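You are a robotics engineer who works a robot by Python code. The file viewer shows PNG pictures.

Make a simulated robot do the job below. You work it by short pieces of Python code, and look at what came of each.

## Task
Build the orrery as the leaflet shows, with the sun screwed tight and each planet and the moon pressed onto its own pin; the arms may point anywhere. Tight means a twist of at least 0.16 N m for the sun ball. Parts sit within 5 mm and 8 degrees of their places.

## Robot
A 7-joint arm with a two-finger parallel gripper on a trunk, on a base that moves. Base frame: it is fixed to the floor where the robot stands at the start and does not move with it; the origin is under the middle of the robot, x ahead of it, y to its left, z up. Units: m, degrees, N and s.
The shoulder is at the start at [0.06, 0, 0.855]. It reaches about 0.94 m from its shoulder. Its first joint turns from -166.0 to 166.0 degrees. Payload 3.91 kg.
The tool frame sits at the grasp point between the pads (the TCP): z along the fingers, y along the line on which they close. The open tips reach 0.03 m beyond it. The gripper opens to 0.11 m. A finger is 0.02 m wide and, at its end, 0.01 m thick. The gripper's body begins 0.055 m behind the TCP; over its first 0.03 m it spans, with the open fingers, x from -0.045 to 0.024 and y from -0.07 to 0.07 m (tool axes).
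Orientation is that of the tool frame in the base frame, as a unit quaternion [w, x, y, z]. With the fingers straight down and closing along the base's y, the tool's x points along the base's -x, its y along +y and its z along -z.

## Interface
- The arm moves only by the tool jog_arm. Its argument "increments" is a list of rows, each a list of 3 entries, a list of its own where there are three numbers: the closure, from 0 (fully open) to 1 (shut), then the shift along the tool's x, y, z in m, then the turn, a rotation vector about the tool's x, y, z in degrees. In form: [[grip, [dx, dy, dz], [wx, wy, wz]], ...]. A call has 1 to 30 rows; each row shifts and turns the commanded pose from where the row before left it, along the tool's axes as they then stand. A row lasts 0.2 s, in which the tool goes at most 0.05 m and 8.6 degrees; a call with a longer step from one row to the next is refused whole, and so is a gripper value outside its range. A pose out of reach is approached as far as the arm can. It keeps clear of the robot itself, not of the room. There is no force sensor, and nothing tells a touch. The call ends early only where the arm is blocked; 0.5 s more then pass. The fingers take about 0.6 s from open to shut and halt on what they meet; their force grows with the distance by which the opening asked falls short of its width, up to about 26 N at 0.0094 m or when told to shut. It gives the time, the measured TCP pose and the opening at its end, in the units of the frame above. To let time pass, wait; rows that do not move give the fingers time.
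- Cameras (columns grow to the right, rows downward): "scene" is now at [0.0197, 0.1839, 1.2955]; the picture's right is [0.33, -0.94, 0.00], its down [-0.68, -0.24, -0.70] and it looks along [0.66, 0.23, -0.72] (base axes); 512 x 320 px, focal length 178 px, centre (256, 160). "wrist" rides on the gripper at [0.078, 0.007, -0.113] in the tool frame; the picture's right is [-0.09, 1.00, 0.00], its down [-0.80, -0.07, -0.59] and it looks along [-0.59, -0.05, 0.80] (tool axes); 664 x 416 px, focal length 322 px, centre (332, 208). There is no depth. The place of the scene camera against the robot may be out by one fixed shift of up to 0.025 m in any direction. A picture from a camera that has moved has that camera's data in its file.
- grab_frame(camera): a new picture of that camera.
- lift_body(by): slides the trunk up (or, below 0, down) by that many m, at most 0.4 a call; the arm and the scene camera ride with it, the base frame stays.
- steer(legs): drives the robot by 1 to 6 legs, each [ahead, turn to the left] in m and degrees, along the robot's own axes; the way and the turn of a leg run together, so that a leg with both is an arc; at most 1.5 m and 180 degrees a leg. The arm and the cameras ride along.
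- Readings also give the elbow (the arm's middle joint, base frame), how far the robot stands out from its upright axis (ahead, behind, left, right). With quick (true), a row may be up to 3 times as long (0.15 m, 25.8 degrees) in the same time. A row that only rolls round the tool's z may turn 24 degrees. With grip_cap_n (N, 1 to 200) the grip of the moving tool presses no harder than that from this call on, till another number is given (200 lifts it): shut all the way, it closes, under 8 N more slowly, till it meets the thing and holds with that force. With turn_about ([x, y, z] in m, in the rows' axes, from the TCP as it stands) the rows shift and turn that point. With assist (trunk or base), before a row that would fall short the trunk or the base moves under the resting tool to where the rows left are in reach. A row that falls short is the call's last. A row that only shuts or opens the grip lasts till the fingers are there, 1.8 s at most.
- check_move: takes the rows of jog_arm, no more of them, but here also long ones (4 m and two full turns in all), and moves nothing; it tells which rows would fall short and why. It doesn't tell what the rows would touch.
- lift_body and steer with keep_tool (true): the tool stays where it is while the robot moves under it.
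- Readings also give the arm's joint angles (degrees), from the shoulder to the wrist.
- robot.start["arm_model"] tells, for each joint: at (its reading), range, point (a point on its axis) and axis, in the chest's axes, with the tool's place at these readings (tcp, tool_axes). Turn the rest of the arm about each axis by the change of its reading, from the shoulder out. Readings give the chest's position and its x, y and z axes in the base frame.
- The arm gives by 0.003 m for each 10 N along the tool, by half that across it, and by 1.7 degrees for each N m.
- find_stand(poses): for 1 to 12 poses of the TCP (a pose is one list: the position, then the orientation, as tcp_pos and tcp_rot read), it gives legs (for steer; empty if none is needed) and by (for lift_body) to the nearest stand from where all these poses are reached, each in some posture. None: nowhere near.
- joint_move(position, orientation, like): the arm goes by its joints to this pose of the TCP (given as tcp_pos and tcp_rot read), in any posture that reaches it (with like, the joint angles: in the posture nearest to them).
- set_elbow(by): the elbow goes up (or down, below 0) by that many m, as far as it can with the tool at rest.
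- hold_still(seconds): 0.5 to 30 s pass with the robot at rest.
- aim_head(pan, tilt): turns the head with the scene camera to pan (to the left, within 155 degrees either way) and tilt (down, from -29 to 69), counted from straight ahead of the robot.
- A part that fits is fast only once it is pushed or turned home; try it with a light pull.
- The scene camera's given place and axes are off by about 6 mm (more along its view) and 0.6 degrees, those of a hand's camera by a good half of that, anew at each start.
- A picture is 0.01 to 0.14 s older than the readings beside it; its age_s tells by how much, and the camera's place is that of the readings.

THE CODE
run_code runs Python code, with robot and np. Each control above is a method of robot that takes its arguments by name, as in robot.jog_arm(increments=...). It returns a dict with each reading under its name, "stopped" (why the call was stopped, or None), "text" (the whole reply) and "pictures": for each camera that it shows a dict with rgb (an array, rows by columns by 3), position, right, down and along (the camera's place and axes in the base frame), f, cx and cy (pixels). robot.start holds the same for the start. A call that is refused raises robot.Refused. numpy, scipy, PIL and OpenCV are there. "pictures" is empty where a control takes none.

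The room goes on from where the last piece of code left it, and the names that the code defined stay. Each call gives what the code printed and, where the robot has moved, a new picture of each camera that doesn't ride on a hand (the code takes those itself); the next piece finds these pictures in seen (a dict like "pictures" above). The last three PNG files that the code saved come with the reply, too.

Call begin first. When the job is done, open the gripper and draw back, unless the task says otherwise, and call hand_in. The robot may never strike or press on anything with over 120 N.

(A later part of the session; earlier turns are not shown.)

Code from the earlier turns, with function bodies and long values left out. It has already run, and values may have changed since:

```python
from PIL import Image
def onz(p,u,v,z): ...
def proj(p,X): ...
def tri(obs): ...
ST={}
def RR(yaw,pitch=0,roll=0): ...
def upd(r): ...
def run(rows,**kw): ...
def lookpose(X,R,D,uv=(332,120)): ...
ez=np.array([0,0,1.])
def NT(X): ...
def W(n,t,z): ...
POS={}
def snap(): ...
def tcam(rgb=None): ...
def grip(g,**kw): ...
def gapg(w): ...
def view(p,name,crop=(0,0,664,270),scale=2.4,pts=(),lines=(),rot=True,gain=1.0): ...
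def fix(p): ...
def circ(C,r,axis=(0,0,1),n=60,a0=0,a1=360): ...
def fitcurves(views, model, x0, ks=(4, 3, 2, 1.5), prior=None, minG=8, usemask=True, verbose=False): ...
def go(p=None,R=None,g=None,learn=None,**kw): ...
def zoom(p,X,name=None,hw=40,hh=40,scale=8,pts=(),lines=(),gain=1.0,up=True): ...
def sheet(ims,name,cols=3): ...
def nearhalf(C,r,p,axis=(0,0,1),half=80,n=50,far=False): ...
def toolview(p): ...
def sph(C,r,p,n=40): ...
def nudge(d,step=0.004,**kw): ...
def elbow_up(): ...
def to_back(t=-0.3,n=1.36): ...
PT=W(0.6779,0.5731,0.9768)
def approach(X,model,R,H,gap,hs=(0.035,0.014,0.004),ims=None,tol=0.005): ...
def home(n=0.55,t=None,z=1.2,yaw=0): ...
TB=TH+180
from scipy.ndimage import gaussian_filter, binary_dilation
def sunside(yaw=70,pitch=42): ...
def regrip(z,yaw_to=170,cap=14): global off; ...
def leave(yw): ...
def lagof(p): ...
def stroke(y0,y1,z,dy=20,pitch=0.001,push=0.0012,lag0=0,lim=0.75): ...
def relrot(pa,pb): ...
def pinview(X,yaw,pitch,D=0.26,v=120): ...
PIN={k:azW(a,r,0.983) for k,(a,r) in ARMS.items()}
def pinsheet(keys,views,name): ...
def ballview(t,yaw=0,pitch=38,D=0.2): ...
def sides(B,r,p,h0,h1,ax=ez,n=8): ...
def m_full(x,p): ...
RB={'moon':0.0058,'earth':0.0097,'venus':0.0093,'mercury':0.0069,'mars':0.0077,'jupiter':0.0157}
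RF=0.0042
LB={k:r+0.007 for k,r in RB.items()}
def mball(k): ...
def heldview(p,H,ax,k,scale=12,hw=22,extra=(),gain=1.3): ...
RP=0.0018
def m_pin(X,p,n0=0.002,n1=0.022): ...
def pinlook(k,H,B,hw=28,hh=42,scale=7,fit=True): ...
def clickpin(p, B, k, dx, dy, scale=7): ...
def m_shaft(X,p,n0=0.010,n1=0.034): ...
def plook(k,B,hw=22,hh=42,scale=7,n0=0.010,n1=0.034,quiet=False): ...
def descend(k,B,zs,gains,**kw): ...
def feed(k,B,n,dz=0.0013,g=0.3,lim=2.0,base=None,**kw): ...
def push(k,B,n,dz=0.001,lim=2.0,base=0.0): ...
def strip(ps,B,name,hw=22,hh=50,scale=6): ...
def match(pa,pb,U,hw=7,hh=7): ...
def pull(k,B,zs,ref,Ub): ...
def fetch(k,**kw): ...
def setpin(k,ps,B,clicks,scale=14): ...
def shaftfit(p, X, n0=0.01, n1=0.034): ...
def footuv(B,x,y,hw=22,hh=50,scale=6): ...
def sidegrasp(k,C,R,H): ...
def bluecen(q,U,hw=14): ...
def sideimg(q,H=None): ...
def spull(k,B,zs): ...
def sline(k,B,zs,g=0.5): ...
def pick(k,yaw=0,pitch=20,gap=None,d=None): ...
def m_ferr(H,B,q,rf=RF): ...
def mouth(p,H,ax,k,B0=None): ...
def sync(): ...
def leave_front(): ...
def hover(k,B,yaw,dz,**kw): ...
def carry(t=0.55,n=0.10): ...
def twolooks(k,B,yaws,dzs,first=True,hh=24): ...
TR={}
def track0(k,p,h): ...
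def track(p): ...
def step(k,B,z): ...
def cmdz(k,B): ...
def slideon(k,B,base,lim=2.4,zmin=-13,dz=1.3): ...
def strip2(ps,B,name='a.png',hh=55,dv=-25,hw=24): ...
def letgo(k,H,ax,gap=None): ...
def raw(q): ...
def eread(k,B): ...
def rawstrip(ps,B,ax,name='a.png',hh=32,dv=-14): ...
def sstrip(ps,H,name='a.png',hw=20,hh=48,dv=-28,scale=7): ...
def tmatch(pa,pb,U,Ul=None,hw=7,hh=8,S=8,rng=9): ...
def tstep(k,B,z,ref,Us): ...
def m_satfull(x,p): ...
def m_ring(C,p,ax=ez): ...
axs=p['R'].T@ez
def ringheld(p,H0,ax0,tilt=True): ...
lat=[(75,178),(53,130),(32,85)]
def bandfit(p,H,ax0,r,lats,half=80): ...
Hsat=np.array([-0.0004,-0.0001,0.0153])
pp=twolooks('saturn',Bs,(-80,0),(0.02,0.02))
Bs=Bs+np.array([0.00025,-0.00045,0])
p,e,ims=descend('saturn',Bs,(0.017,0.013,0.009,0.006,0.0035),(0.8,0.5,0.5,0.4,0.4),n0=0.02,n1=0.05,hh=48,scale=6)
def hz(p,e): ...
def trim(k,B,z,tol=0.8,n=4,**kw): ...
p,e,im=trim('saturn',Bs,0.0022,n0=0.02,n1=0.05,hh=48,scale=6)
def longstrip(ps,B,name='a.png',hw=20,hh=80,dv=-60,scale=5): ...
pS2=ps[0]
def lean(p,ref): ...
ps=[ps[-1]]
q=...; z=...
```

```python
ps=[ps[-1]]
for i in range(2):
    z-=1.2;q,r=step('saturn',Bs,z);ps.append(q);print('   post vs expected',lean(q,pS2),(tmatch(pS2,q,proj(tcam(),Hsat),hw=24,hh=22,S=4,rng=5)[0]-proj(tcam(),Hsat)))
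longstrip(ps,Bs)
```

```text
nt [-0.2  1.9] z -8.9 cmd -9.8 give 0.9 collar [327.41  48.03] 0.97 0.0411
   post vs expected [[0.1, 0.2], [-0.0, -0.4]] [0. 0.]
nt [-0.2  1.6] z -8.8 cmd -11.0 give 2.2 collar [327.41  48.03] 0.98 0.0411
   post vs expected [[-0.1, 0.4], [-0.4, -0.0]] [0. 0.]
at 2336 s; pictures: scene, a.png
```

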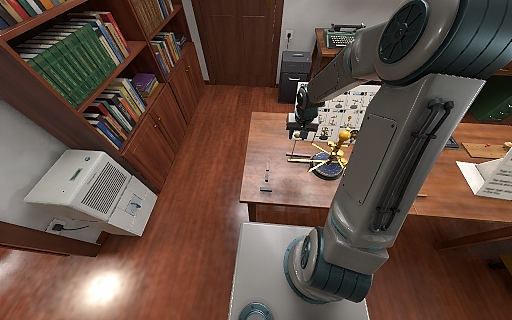

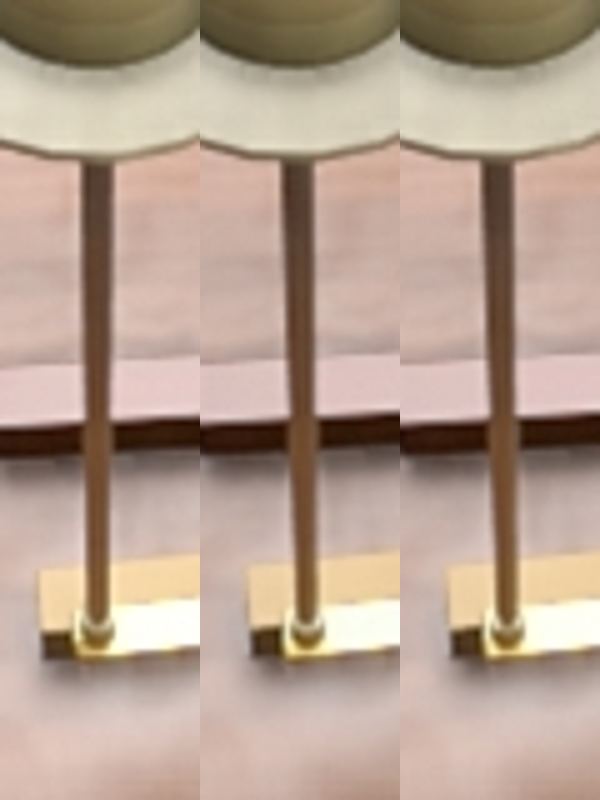

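```python
ps=[ps[-1]]
for z in (-12.3,-13.4):
    q,r=step('saturn',Bs,z);ps.append(q);print('   post vs expected',lean(q,pS2))
    if r-z>3.4: break
for z in (-10.5,-8,-6.5):
    q,r=step('saturn',Bs,z);ps.append(q)
longstrip(ps,Bs)
```

```text
nt [-0.   2.2] z -10.5 cmd -12.3 give 1.8 collar [326.78  48.03] 0.98 0.0411
   post vs expected [[0.6, 0.1], [0.1, -0.2]]
nt [1.1 2.9] z -10.2 cmd -13.4 give 3.2 collar [326.28  47.4 ] 0.96 0.0411
   post vs expected [[1.4, 1.3], [0.0, 0.3]]
nt [1.5 2.3] z -9.4 cmd -10.5 give 1.1 collar [326.41  47.53] 0.96 0.0411
nt [0.6 1.4] z -7.4 cmd -8 give 0.6 collar [327.16  47.78] 0.97 0.0411
nt [0.6 1.4] z -7.2 cmd -6.5 give -0.7 collar [327.53  47.9 ] 0.98 0.0411
at 2340 s; pictures: scene, a.png
```

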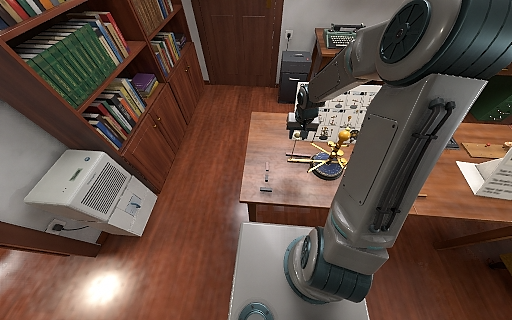

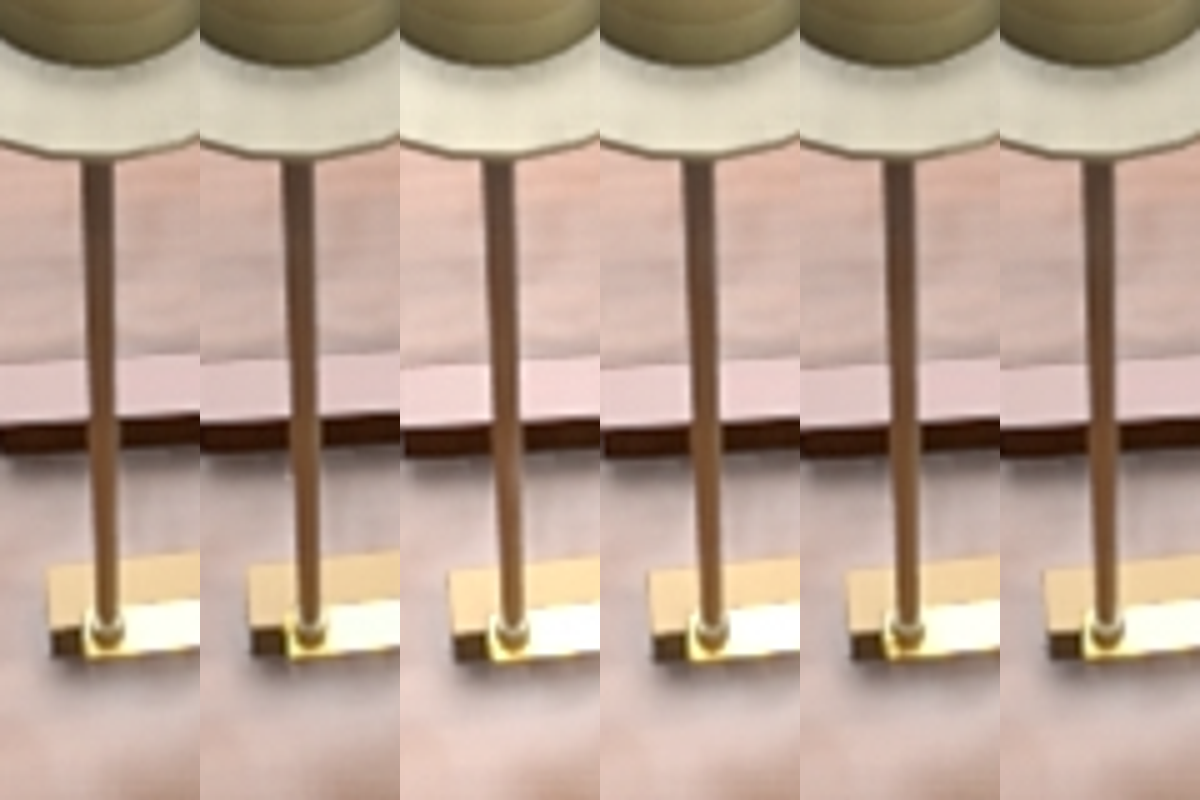

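```python
ps=[ps[-1]]
for z in (-5.2,-4.0,-2.8):
    q,r=step('saturn',Bs,z);ps.append(q)
longstrip(ps,Bs)
```

```text
nt [0.9 0.9] z -7.1 cmd -5.2 give -1.9 collar [328.66  47.65] 0.97 0.0411
nt [1.9 0.1] z -5.5 cmd -4.0 give -1.5 collar [330.16  46.9 ] 0.92 0.0411
nt [0.9 2. ] z -1.9 cmd -2.8 give 0.9 collar [329.16  44.78] 0.96 0.0411
at 2342 s; pictures: scene, a.png
```

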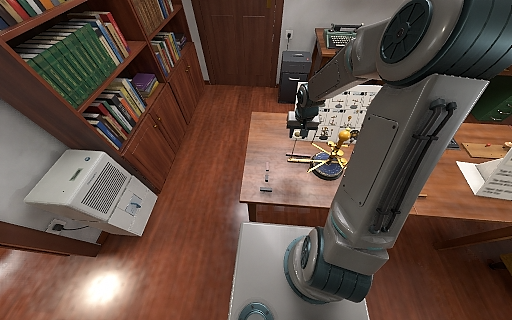

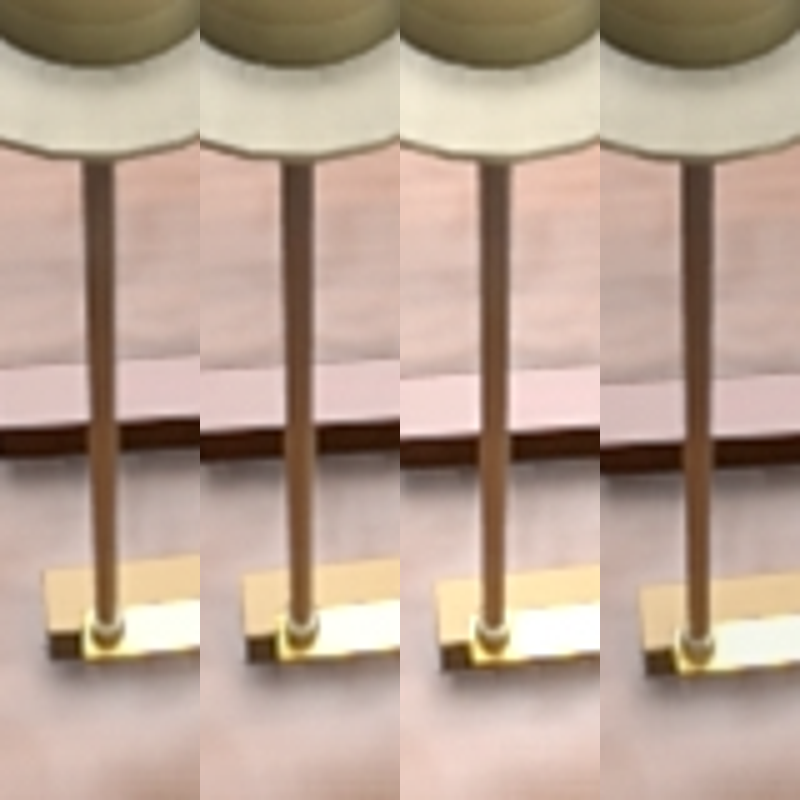

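```python
for z in (2,8): step('saturn',Bs,z)
nudge(ez*0.011,step=0.004);upd(robot.hold_still(seconds=1.0))
p=fix(snap());Bw=p['P']+p['R']@Bs;X=np.r_[Bw[:2],PIN['saturn'][2]];print(NT(Bw-PIN['saturn'])*1000)
def brighttop(p,X,rng=6):
    U=proj(p,X);x0,y0=int(U[0]-rng),int(U[1]-rng);a=p['rgb'][y0:y0+2*rng+1,x0:x0+2*rng+1].astype(float).min(-1)
    j=np.unravel_index(gaussian_filter(a,0.7).argmax(),a.shape);yy,xx=np.mgrid[:a.shape[0],:a.shape[1]]
    w=np.clip(a-0.8*a.max(),0,None)*(np.hypot(yy-j[0],xx-j[1])<2.6)
    return np.array([(w*xx).sum()/w.sum()+x0+0.5,(w*yy).sum()/w.sum()+y0+0.5])
Ut=brighttop(p,PIN['saturn']);Xn=onz(p,*Ut,PIN['saturn'][2]);print(NT(Xn-PIN['saturn'])*1000)
print((tmatch(pS2,p,proj(tcam(),Hsat),hw=24,hh=22,S=4,rng=5)[0]-proj(tcam(),Hsat)))
b1=bandfit(p,np.array([-0.0005,-0.0001,0.0155]),axs,0.0126,lat)
Image.fromarray(np.hstack([zoom(p,X,hw=16,hh=18,scale=16,up=False,lines=[(circ(X,RP),(255,0,255)),(circ(Xn,RP),(0,255,0))]),b1[2]])).save('a.png')
```

```text
nt [ 1. -0.] z 2.6 cmd 2 give 0.6 collar [330.16  43.28] 0.96 0.0411
nt [0.8 2.2] z 7.1 cmd 8 give -0.9 collar [328.28  41.78] 0.96 0.0411
[-0.5473  1.4555 18.4009]
[0.9973 1.125  0.    ]
[ 0.   -0.25]
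centre [-0.1 -0.1 15.8] tilt y,x [2.2 8.8]
at 2347 s; pictures: scene, a.png
```

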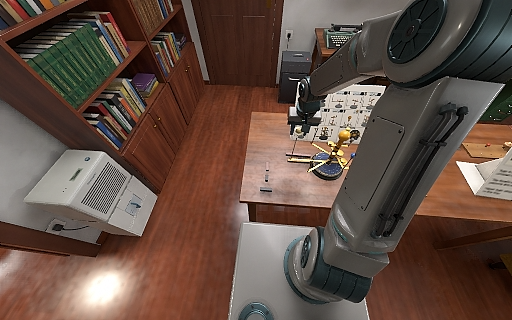

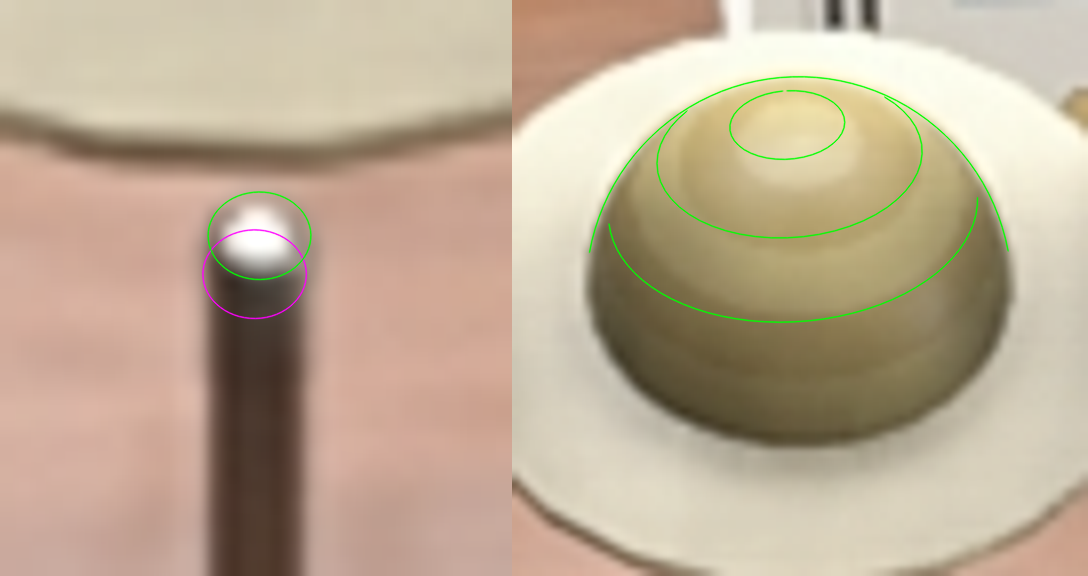

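```python
PIN['saturn'][:2]=(PIN['saturn']+W(0.0008,0.001,0))[:2]
p,e,ims=descend('saturn',Bs,(0.013,0.009,0.0055,0.003),(0.7,0.5,0.5,0.4),n0=0.02,n1=0.05,hh=48,scale=6)
p,e,im=trim('saturn',Bs,0.0022,n0=0.02,n1=0.05,hh=48,scale=6)
TR['last']=(p,np.array([329.3,43.0]))
z=cmdz('saturn',Bs);ps=[p]
while z>-5:
    z-=1.5;q,r=step('saturn',Bs,z);ps.append(q)
    if r-z>2.5: print('resists');break
longstrip(ps,Bs)
```

```text
tool xy [-1.8  0.1] z 18.4 cmd z 19.0 give -0.6 shaft off 0.3 gap 0.0411
tool xy [-2.6  0.5] z 13.8 cmd z 13.6 give 0.2 shaft off 1.2 gap 0.0411
tool xy [-2.6 -0.9] z 8.7 cmd z 8.8 give -0.2 shaft off 0.3 gap 0.0411
tool xy [-1.2  0.6] z 5.1 cmd z 5.7 give -0.6 shaft off 0.0 gap 0.0411
tool xy [-0.3  0.1] z 3.5 cmd z 3.6 give -0.1 shaft off 0.3 gap 0.0411
tool xy [-0.3  0.1] z 3.5 cmd z 3.6 give -0.1 shaft off 0.3 gap 0.0411
tool xy [-0.5  0.5] z 2.4 cmd z 2.7 give -0.3 shaft off 0.2 gap 0.0411
left [-0.1  0.5]
nt [ 0.6 -0. ] z 1.0 cmd 1.2 give -0.2 collar [328.42  43.88] 0.96 0.0411
nt [0.6 0.6] z 0.2 cmd -0.3 give 0.5 collar [328.55  44.  ] 0.96 0.0411
nt [0.2 0.4] z -2.3 cmd -1.8 give -0.5 collar [328.55  44.62] 0.97 0.0411
nt [1.  0.4] z -2.9 cmd -3.3 give 0.4 collar [328.55  45.12] 0.96 0.0411
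nt [1.1 0. ] z -4.6 cmd -4.8 give 0.2 collar [329.05  46.12] 0.94 0.0411
nt [1.  0.1] z -5.9 cmd -6.3 give 0.3 collar [328.92  46.5 ] 0.95 0.0411
at 2355 s; pictures: scene, a.png
```

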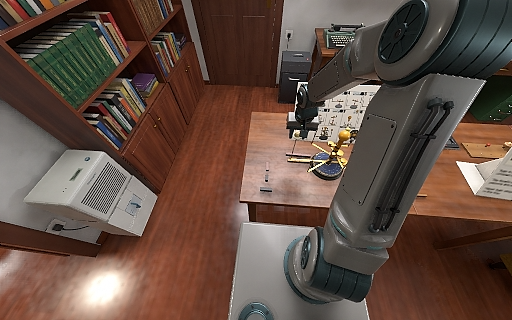

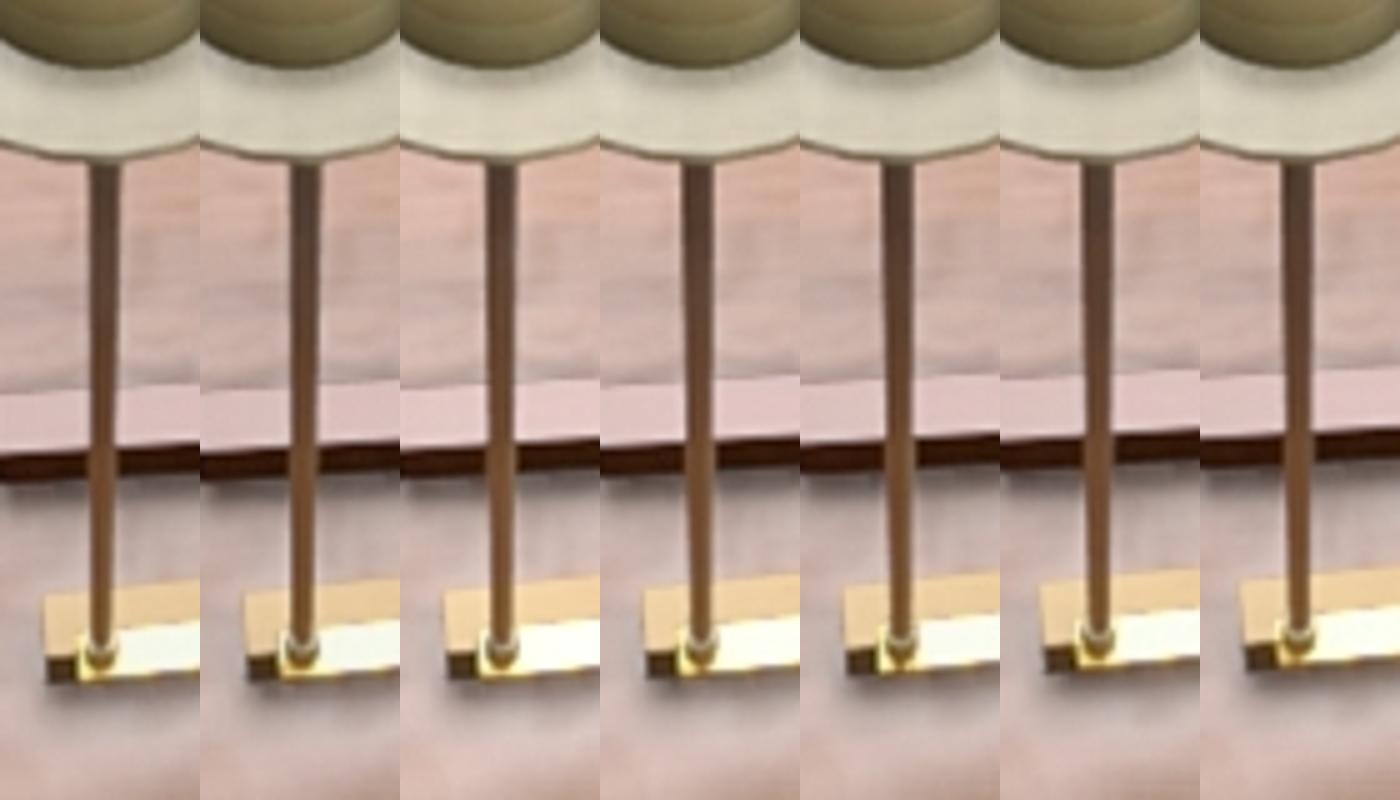

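```python
ps=[ps[-1]]
for z in (-8,-9.5,-11,-12.3,-13.4):
    q,r=step('saturn',Bs,z);ps.append(q)
    if r-z>3.6: break
print('   post vs expected',lean(q,pS2))
for z in (-10.5,-8,-6.6):
    q,r=step('saturn',Bs,z);ps.append(q)
longstrip(ps,Bs)
```

```text
nt [1.3 0.6] z -6.2 cmd -8 give 1.8 collar [329.42  47.  ] 0.94 0.0411
nt [0.  1.6] z -8.4 cmd -9.5 give 1.1 collar [328.3   47.25] 0.95 0.0411
nt [0.1 1.6] z -8.6 cmd -11 give 2.4 collar [328.18  47.12] 0.94 0.0411
nt [0.  1.9] z -10.3 cmd -12.3 give 2.0 collar [327.42  47.38] 0.97 0.0411
nt [-0.4  1.9] z -9.9 cmd -13.4 give 3.5 collar [326.3   47.62] 0.97 0.0411
   post vs expected [[0.7, 1.6], [-0.5, 0.1]]
nt [0.8 0.9] z -9.7 cmd -10.5 give 0.8 collar [327.18  47.5 ] 0.96 0.0411
nt [ 0.2 -0. ] z -7.1 cmd -8 give 0.9 collar [328.05  47.5 ] 0.95 0.0411
nt [ 0.8 -0.5] z -6.7 cmd -6.6 give -0.1 collar [328.55  47.25] 0.95 0.0411
at 2361 s; pictures: scene, a.png
```

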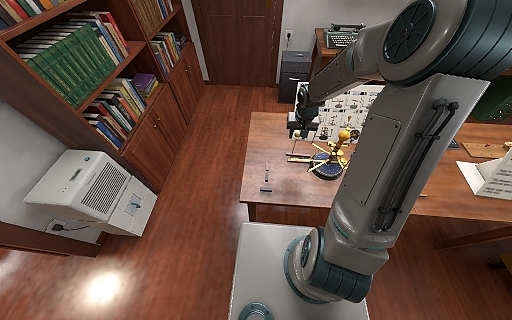

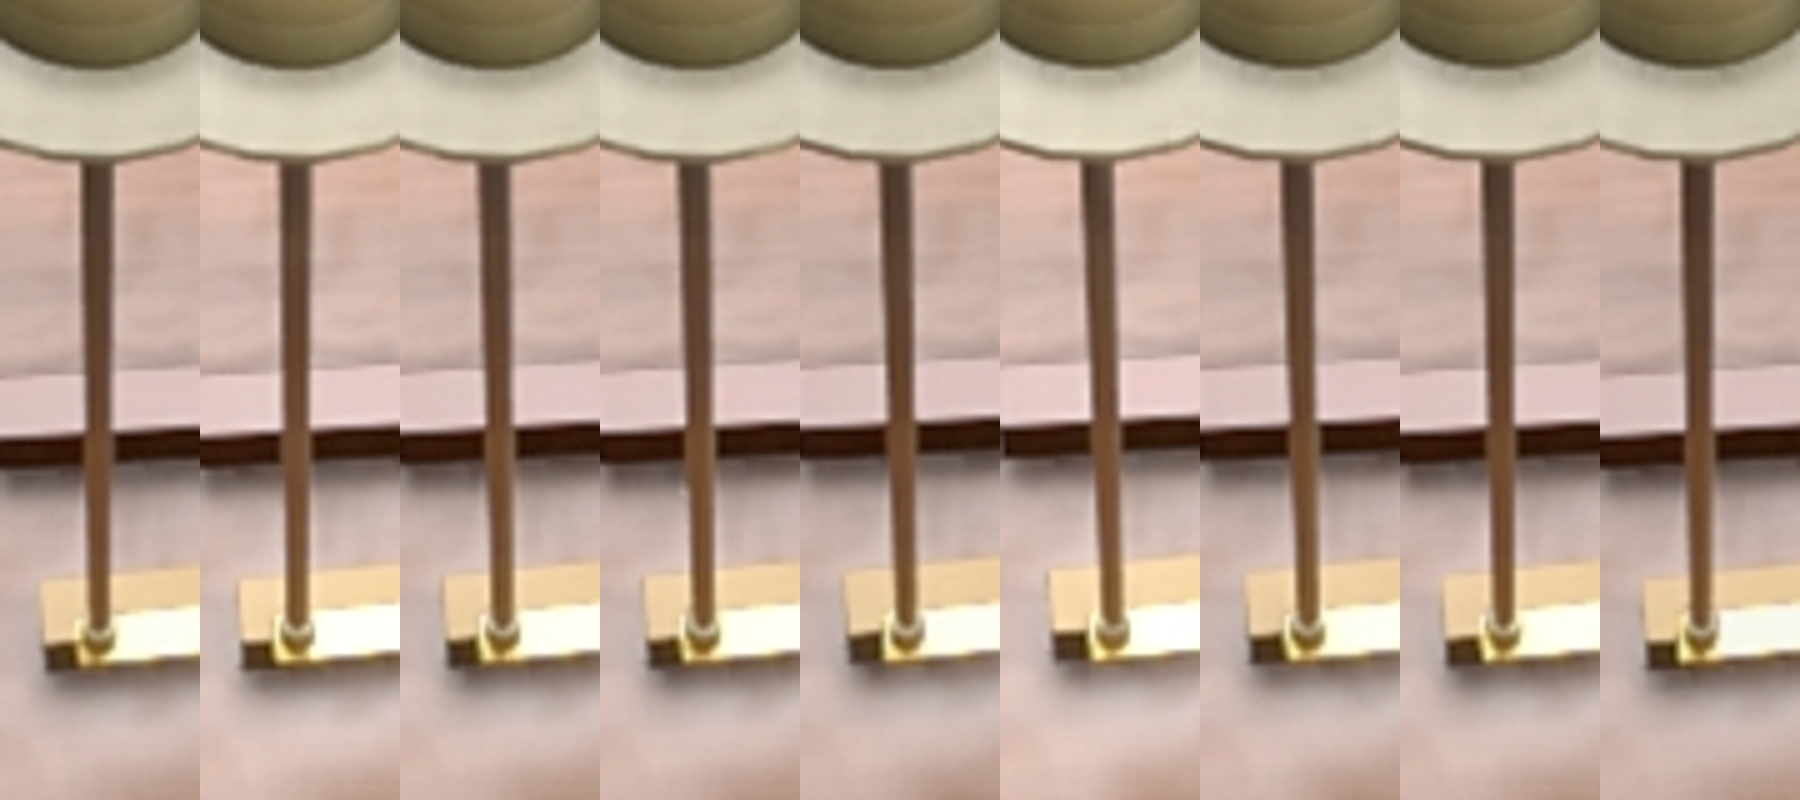

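```python
ps=[ps[-1]]
for z in (-5.5,-4.7):
    q,r=step('saturn',Bs,z);ps.append(q)
    if TR['last'][1][0]>329.7 or r-z<-1.3: break
```

```text
nt [ 0.4 -0.3] z -6.9 cmd -5.5 give -1.4 collar [328.68  47.38] 0.96 0.0411
at 2361 s; pictures: scene
```

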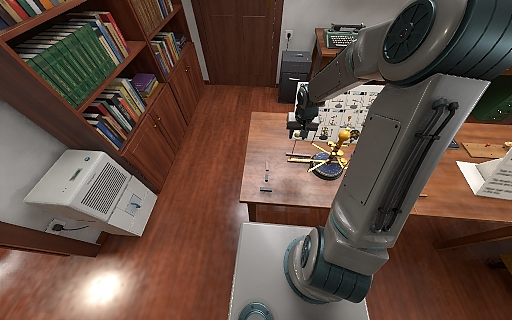

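```python
q,r=step('saturn',Bs,-6.6)
grip(1.0,grip_cap_n=1.0);upd(robot.hold_still(seconds=0.6));q0=fix(snap());print(ST['gap'])
Ub_=proj(tcam(),Hsat)
def ballshift(ref,q,U,hw=22): return (tmatch(ref,q,U,hw=hw,hh=hw,S=6,rng=9)[0]-U).round(2)
print(ballshift(q,q0,Ub_),track(q0));ps=[q0]
for z in (-5.2,-3.8,-2.4,-1.0):
    q,r=step('saturn',Bs,z);ps.append(q);print('    ball shift px',ballshift(q0,q,Ub_))
longstrip(ps,Bs)
```

```text
nt [ 0.5 -0.2] z -7.1 cmd -6.6 give -0.5 collar [328.55  47.38] 0.95 0.0411
0.0417
[-0.17 -1.  ] (array([328.55 ,  46.875]), np.float32(0.9654652))
nt [ 0.8 -0.1] z -6.8 cmd -5.2 give -1.6 collar [328.55  46.88] 0.96 0.0417
    ball shift px [0. 0.]
nt [ 0.1 -0.2] z -4.1 cmd -3.8 give -0.3 collar [328.8   46.62] 0.97 0.0418
    ball shift px [ 0.   -2.83]
nt [ 1.3 -0.6] z -2.3 cmd -2.4 give 0.1 collar [329.42  45.38] 0.95 0.0418
    ball shift px [ 0.  -4.5]
nt [ 0.7 -0.9] z -0.4 cmd -1.0 give 0.6 collar [329.68  44.88] 0.96 0.0418
    ball shift px [-0.17 -5.5 ]
at 2365 s; pictures: scene, a.png
```

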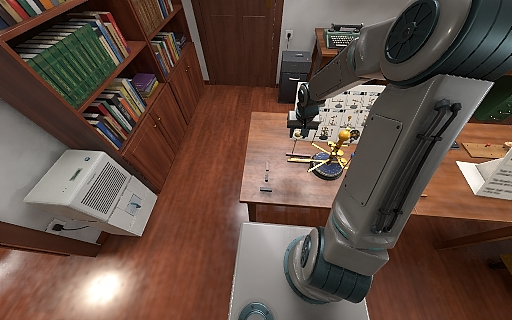

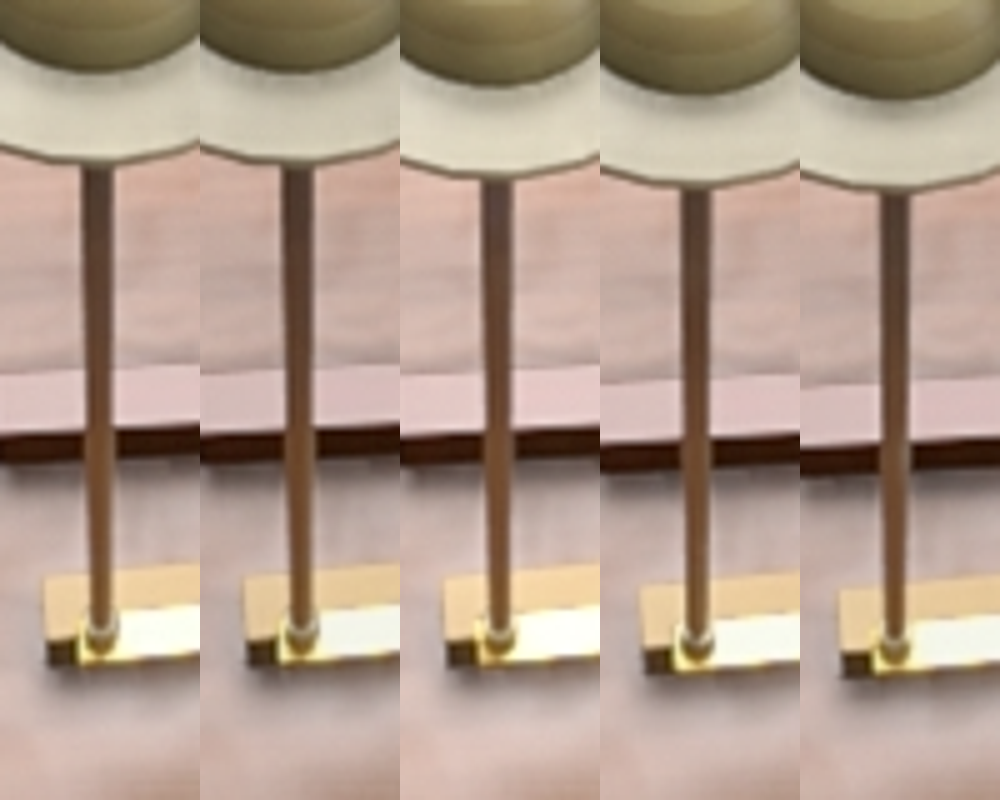

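```python
run([[gapg(0.060),[0,0,0],[0,0,0]]]*3,grip_cap_n=200);ST['g']=gapg(0.060)
nudge(ez*0.015,step=0.004);nudge(ez*0.03,step=0.01);p=fix(snap());view(p,'d.png')
leave_front();to_back(t=-0.40,n=1.50)
sync();go(W(0.93,-0.40,1.05),RR(TB,10),g=0.0,step=0.03);elbow_up()
VJ=[]
for yw,pt,D in [(0,45,0.2),(0,10,0.19),(80,20,0.19),(0,20,0.19),(-80,20,0.19)]:
    R=RR(TB+yw,pt);P=lookpose(POS['jupiter'],R,D,uv=(332,130));tip=P+R@[0,0,0.03];assert tip[2]>0.835
    go(P+ez*0.01,R,step=0.02,astep=7);go(P,R,step=0.005);VJ.append(fix(snap()))
def m_jfull(x,p):
    out=[(sph(x[:3],x[3],p,n=60),0)]
    if p['along'][2]>-0.5: out+=[(nearhalf(x[:3]-ez*x[4],RF-0.0002,p,half=60,n=14),0)]
    return out
x=fitcurves(VJ,m_jfull,np.r_[POS['jupiter'],0.0157,0.0229],ks=(6,4,3,2,1.5),minG=5);print(NT(x[:3]),x[3:]);JUP=x
sheet([zoom(q,x[:3],hw=40,hh=45,scale=5,up=False,gain=1.2,lines=[(c,(0,255,0)) for c,_ in m_jfull(x,q)]) for q in VJ],'a.png',3)
```

```text
[0.6, -27.0, 1.1, 133.2, 0.5, 73.7, -0.2] [0.4196 0.7352 1.2209]
base [   1.499   -0.401 -180.   ]
[ 0.8728 -0.4007  0.814 ] [0.0151 0.0235]
at 2438 s; pictures: scene, d.png, a.png
```

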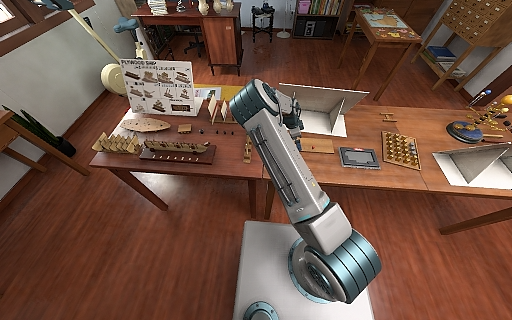

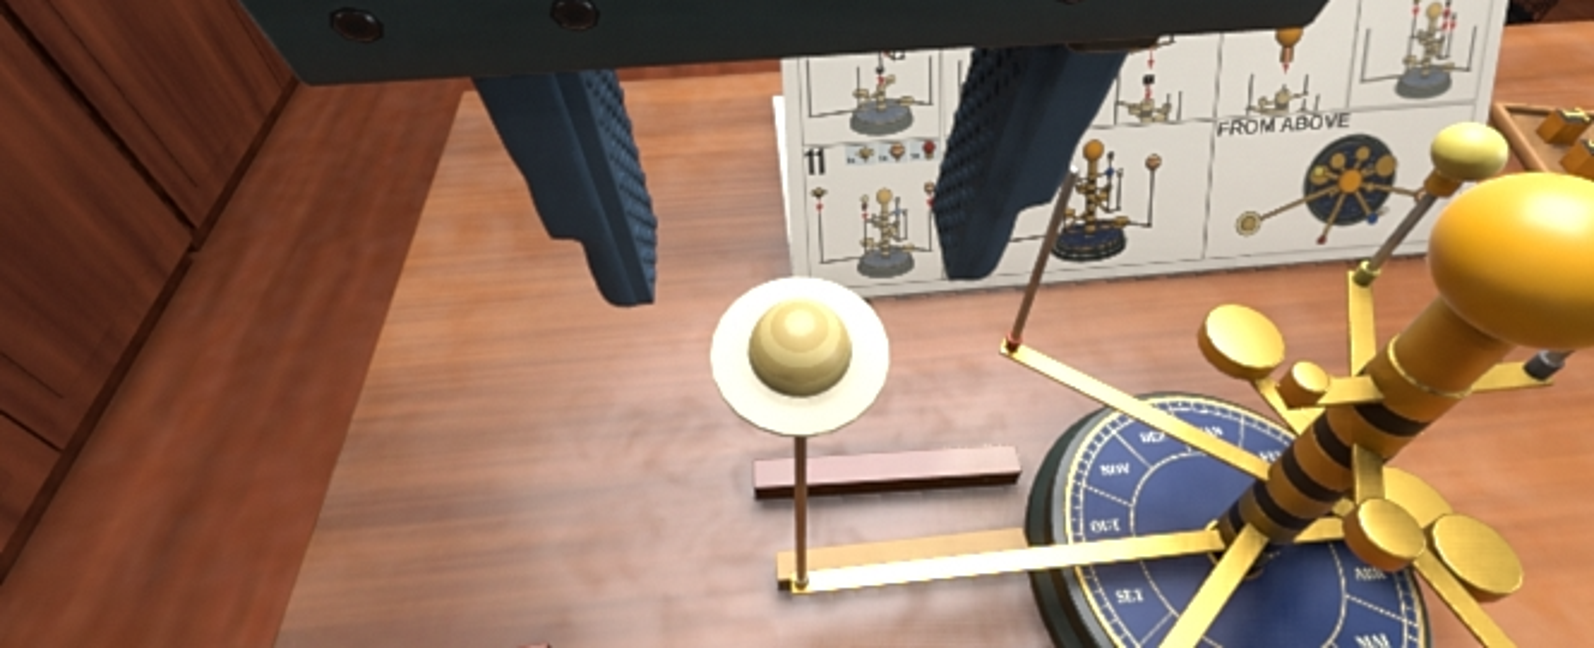

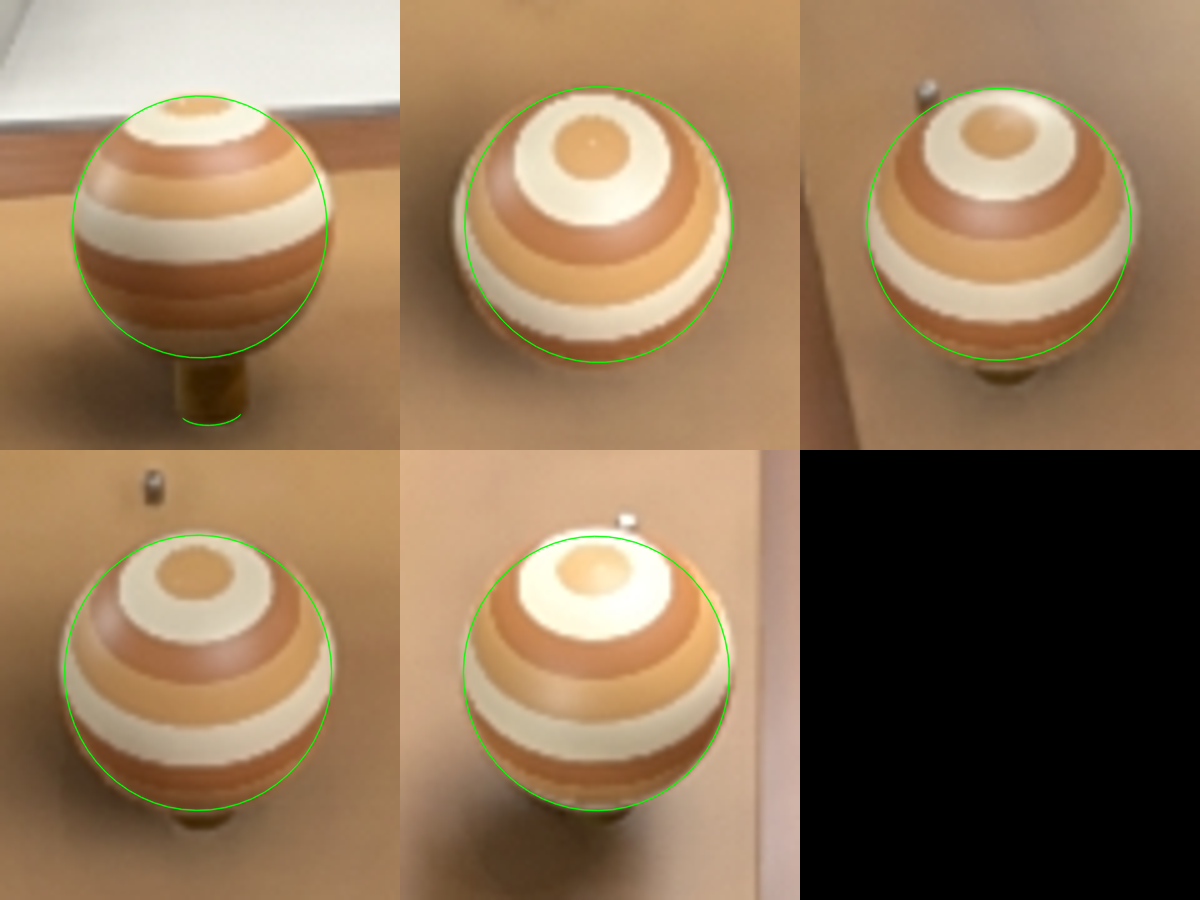

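```python
RJ=0.0157;RB['jupiter']=RJ;LB['jupiter']=0.0229
def bands(C,p,ax,cols):
    ax=np.array(ax,float);out=[]
    v=p['position']-C;v/=np.linalg.norm(v);el=np.degrees(np.arcsin(np.clip(v@ax,-1,1)))
    for c in cols:
        cr=np.radians(c);hf={0:175,1:115,2:90,3:75,4:62}[len(out)]
        if p['along'][2]>-0.3 and 'fixed' in p and p.get('tp') is not None and el<30: hf={0:70,1:70,2:68,3:66,4:62}[len(out)]
        out.append((nearhalf(C+ax*RJ*np.cos(cr),RJ*np.sin(cr),p,ax,half=hf,n=36),0))
    return out
cols=np.array([16,33,50,69,87.])
Cs=[]
for it in range(2):
    Cs=[fitcurves([q],lambda y,q:bands(y,q,ez,cols),JUP[:3],ks=(5,3,2,1.5),minG=5,prior=[0.002]*3) for q in VJ[1:]]
    for q,C in zip(VJ[1:],Cs): q['_C']=C
    cols=fitcurves(VJ[1:],lambda c,q:bands(q['_C'],q,ez,c*1000),cols/1000,ks=(4,2.5,1.5),minG=5)*1000;print(cols)
CJ=fitcurves(VJ,lambda y,q:bands(y,q,ez,cols),JUP[:3],ks=(5,3,2),minG=5);print(NT(CJ),[(NT(C-CJ)*1000).round(1) for C in Cs])
sheet([zoom(q,CJ,hw=36,hh=36,scale=6,up=False,gain=1.2,lines=[(c,(0,255,0)) for c,_ in bands(q['_C'],q,ez,cols)]+[(sph(q['_C'],RJ,q),(0,255,255))]) for q in VJ[1:]],'a.png',4)
```

```text
[15.9958 34.1489 49.983  67.6646 87.2662]
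[15.9906 34.1538 49.9745 67.6092 87.1484]
[ 0.8725 -0.4004  0.8148] [array([-3.7, -0.6, -6.9]), array([-1.4, -5.5, -6.9]), array([-5.6,  0.1, -6.4]), array([-0.3,  6.3, -6.4])]
at 2438 s; pictures: a.png
```

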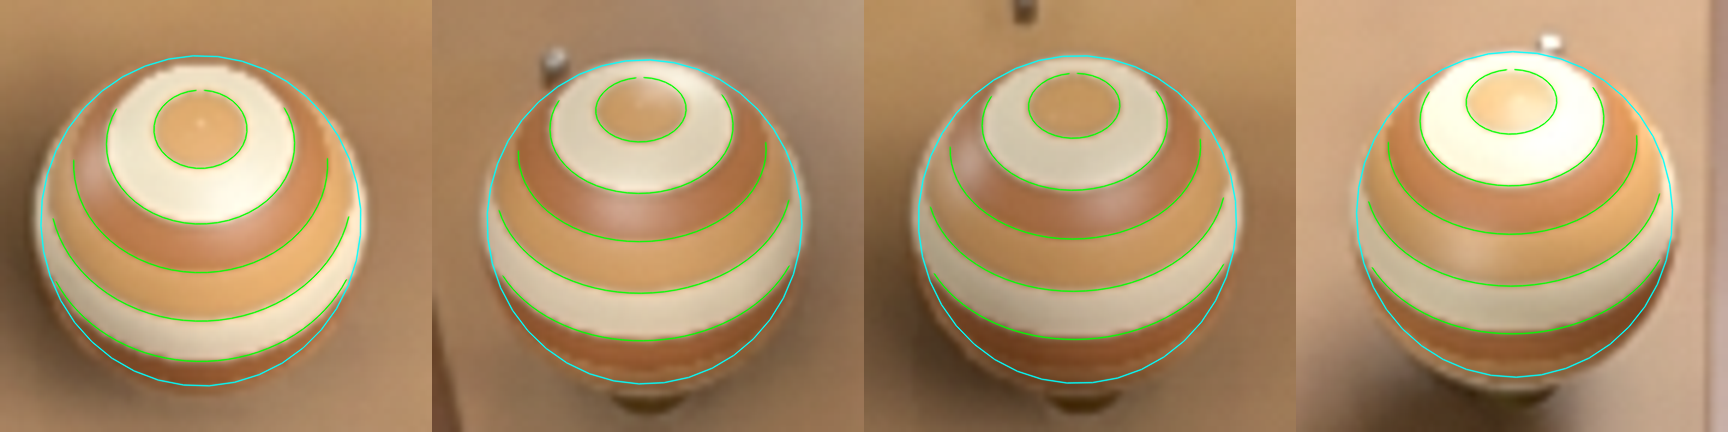

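```python
C0=W(0.8726,-0.4005,0.8135);vs=VJ[1:]
def perp(C,q):
    v=C-q['position'];v/=np.linalg.norm(v);a=np.cross(v,q['down']);a/=np.linalg.norm(a);return a,np.cross(v,a)
for i,q in enumerate(vs): q['_i']=i
def mj(x,q):
    a,b=perp(C0,q);i=q['_i'];return bands(C0+a*x[5+2*i]+b*x[6+2*i],q,ez,x[:5]*1000)
x0=np.r_[cols/1000*0.96,np.zeros(8)]
x=fitcurves(vs,mj,x0,ks=(4,3,2,1.5),minG=5,verbose=True);cols=x[:5]*1000;print(cols,(x[5:]*1000).round(1))
Cq=[C0+perp(C0,q)[0]*x[5+2*i]+perp(C0,q)[1]*x[6+2*i] for i,q in enumerate(vs)]
Xt,r=tri([(q,*proj(q,C)) for q,C in zip(vs,Cq)]);print(NT(Xt),r)
sheet([zoom(q,C0,hw=36,hh=36,scale=6,up=False,gain=1.2,lines=[(c,(0,255,0)) for c,_ in mj(x,q)]+[(sph(C,RJ,q),(0,255,255))]) for q,C in zip(vs,Cq)],'d.png',4)
```

```text
n 720 med 0.07
[15.2811 32.584  47.6345 64.0934 81.4432] [-0.8  0.2  0.1  0.2 -0.2 -0.2  0.2 -0.8]
[ 0.8727 -0.4006  0.8139] [array([-1.3,  0.5]), array([0.5, 0.8]), array([-0.2, -0.1]), array([ 0.2, -1.1])]
at 2438 s; pictures: d.png
```

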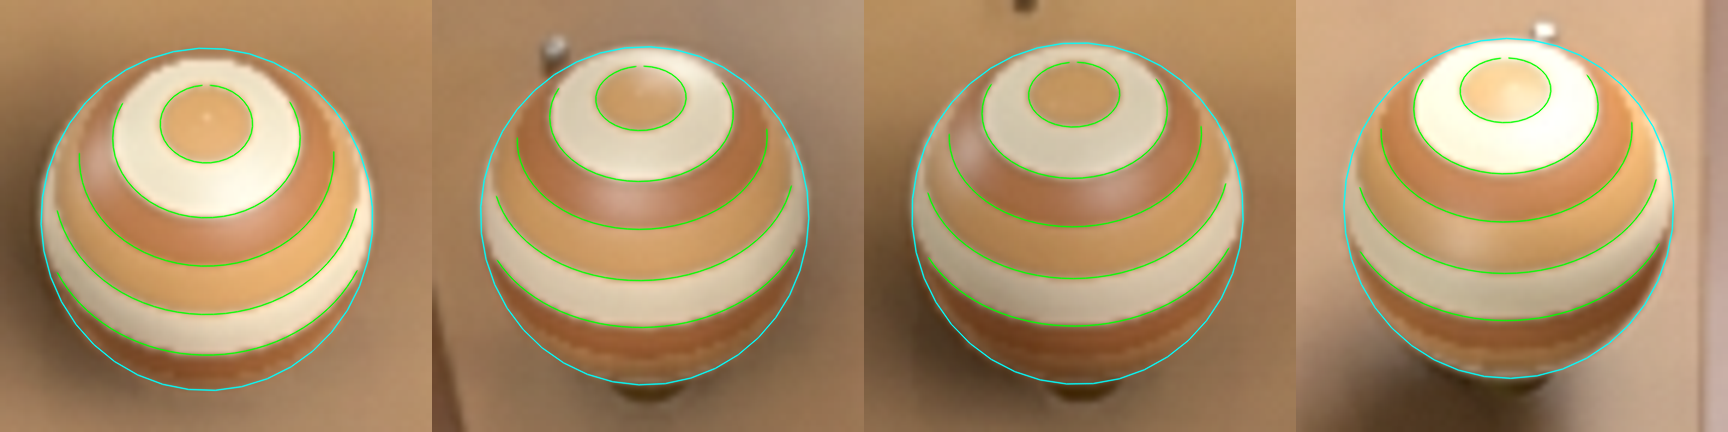

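```python
POS['jupiter']=W(0.8727,-0.4006,0.8137);LB['jupiter']=0.0231
def m_jup(C,p,ax=ez): return bands(C,p,ax,cols)
def jupheld(p,H0,ax0):
    q=toolview(p);a=np.array([0,1.,0]);b=np.cross(a,ax0);u,w=perp(H0,q)
    fa=lambda x:(lambda v:v/np.linalg.norm(v))(ax0+(a*x[2]+b*x[3])/0.02)
    fc=lambda x:H0+u*x[0]+w*x[1]
    x=fitcurves([q],lambda x,q:m_jup(fc(x),q,fa(x)),np.zeros(4),ks=(4,3,2,1.2),minG=5)
    print('ball',(fc(x)*1000).round(1),'tilt y,x deg',np.degrees(x[2:]/0.02).round(1))
    return fc(x),fa(x),zoom(q,proj(q,H0),hw=42,hh=45,scale=6,up=False,gain=1.3,lines=[(c,(0,255,0)) for c,_ in m_jup(fc(x),q,fa(x))]+[(sph(fc(x),RJ,q),(0,255,255))])
sync();go(ST['cp']+ez*0.05,step=0.02);go(POS['jupiter']+ez*0.15,RR(TB,0),g=gapg(0.046));elbow_up()
R=RR(TB,15);H=np.array([0,0,0.014]);X=POS['jupiter']
go(X-R@H+ez*0.09,R,step=0.02);print(ST['q'])
p,Xs=approach(X,m_jup,R,H,0.046,hs=(0.04,0.02,0.011,0.005,0.002));print(NT(Xs))
Hj0=p['R'].T@(Xs-p['P']);axj=p['R'].T@ez;j0=jupheld(p,Hj0,axj)
grip(1.0,grip_cap_n=200);print(ST['gap'])
nudge(ez*0.012,step=0.004);nudge(ez*0.03,step=0.01);p=fix(snap());j1=jupheld(p,Hj0,axj)
sheet([j0[2],j1[2]],'a.png',2);view(p,'b.png');
```

```text
[-4.1, 43.0, -5.1, 103.0, 10.2, 19.5, -8.3]
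grasp error (n,t,z mm) [-0.1 -0.  -0.9]
[ 0.8729 -0.4012  0.8137]
ball [ 0.1  0.1 14.9] tilt y,x deg [-0.1 -0. ]
0.0304
ball [-0.  -0.2 14.8] tilt y,x deg [0.3 0.2]
at 2452 s; pictures: scene, a.png, b.png
```

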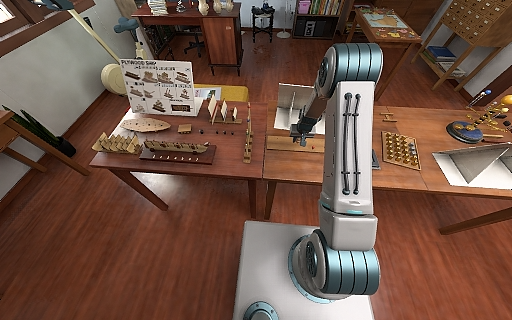

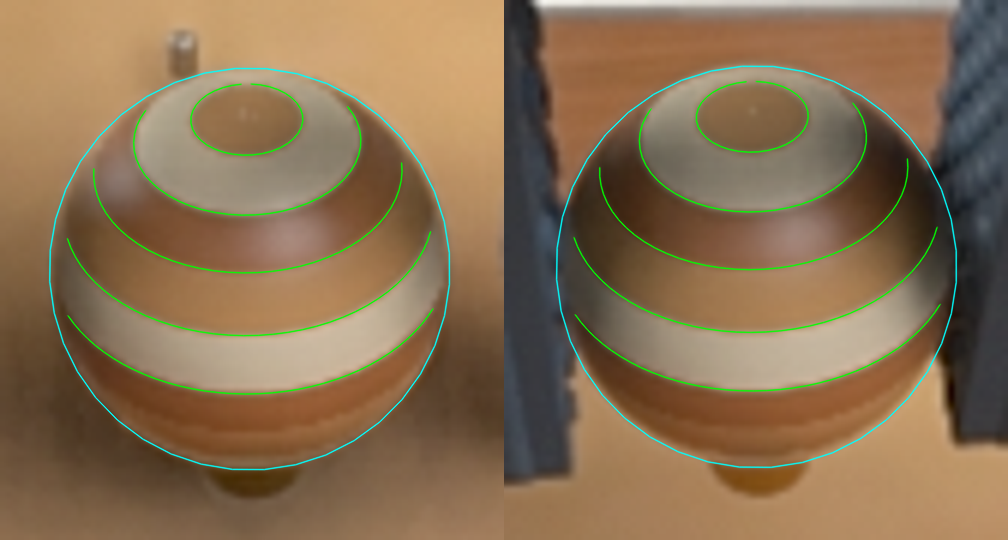

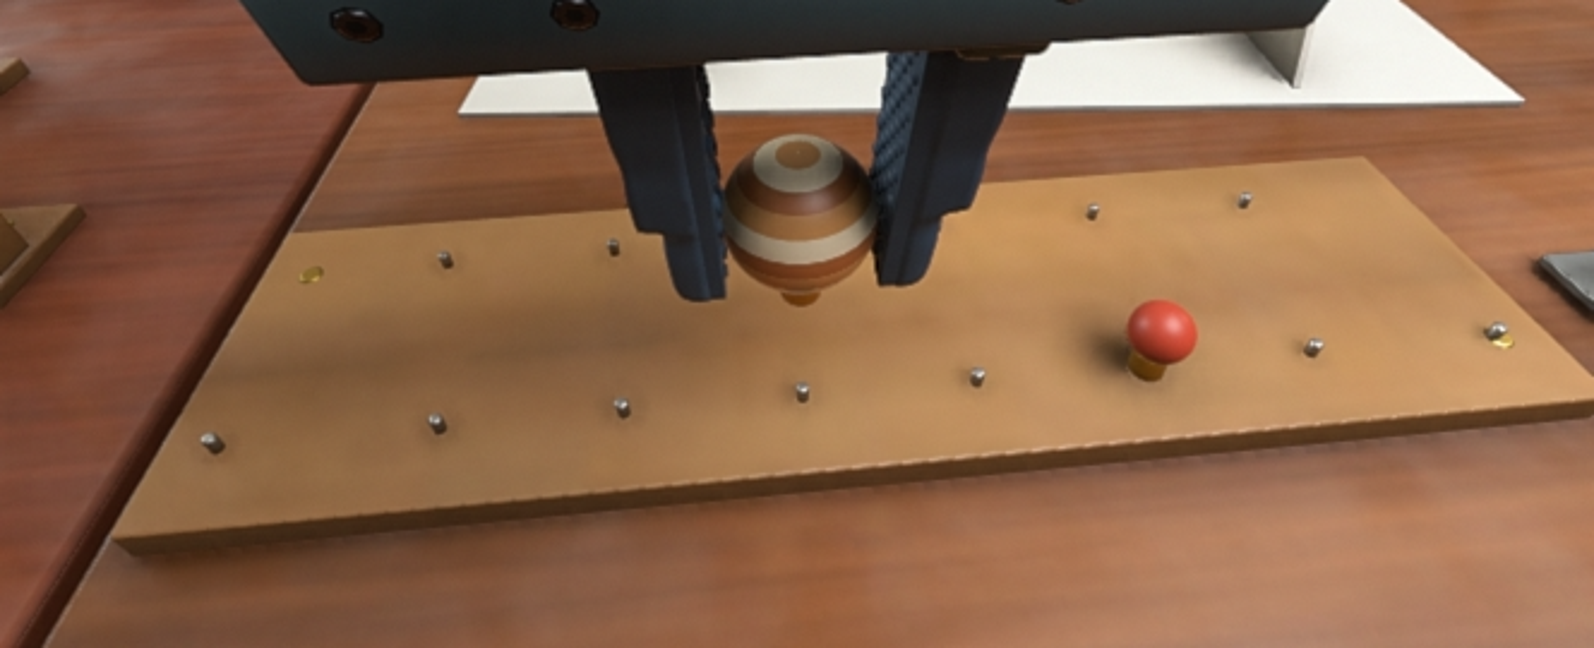

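```python
carry(t=0.68,n=0.10);home(n=0.47,t=0.68,z=1.18)
p=fix(snap());j2=jupheld(p,Hj0,axj);Hj=j2[0];Bj=Hj-j2[1]*LB['jupiter'];PITCH=15
PIN['jupiter'][2]=0.986
pp=twolooks('jupiter',Bj,(-50,35),(0.015,0.015))
```

```text
base [0.101 0.689 1.4  ]
0.0304 [-8.9, -21.4, -6.3, 130.1, -2.4, 71.2, 3.9]
[1.8, -8.5, -1.2, 126.1, -0.1, 62.2, -1.7] [0.47   0.6806 1.1794]
ball [-0.  -0.  14.8] tilt y,x deg [-0.1  0.2]
-50 mouth-pin [-1.6 -0.9 15.5] [-5.2, 17.6, -0.5, 123.0, -23.1, 33.2, 74.6]
35 mouth-pin [-0.8  1.2 14.7] [40.5, 20.4, 39.8, 124.8, -8.7, 27.4, -30.1]
at 2509 s; pictures: scene, a.png, b.png
```

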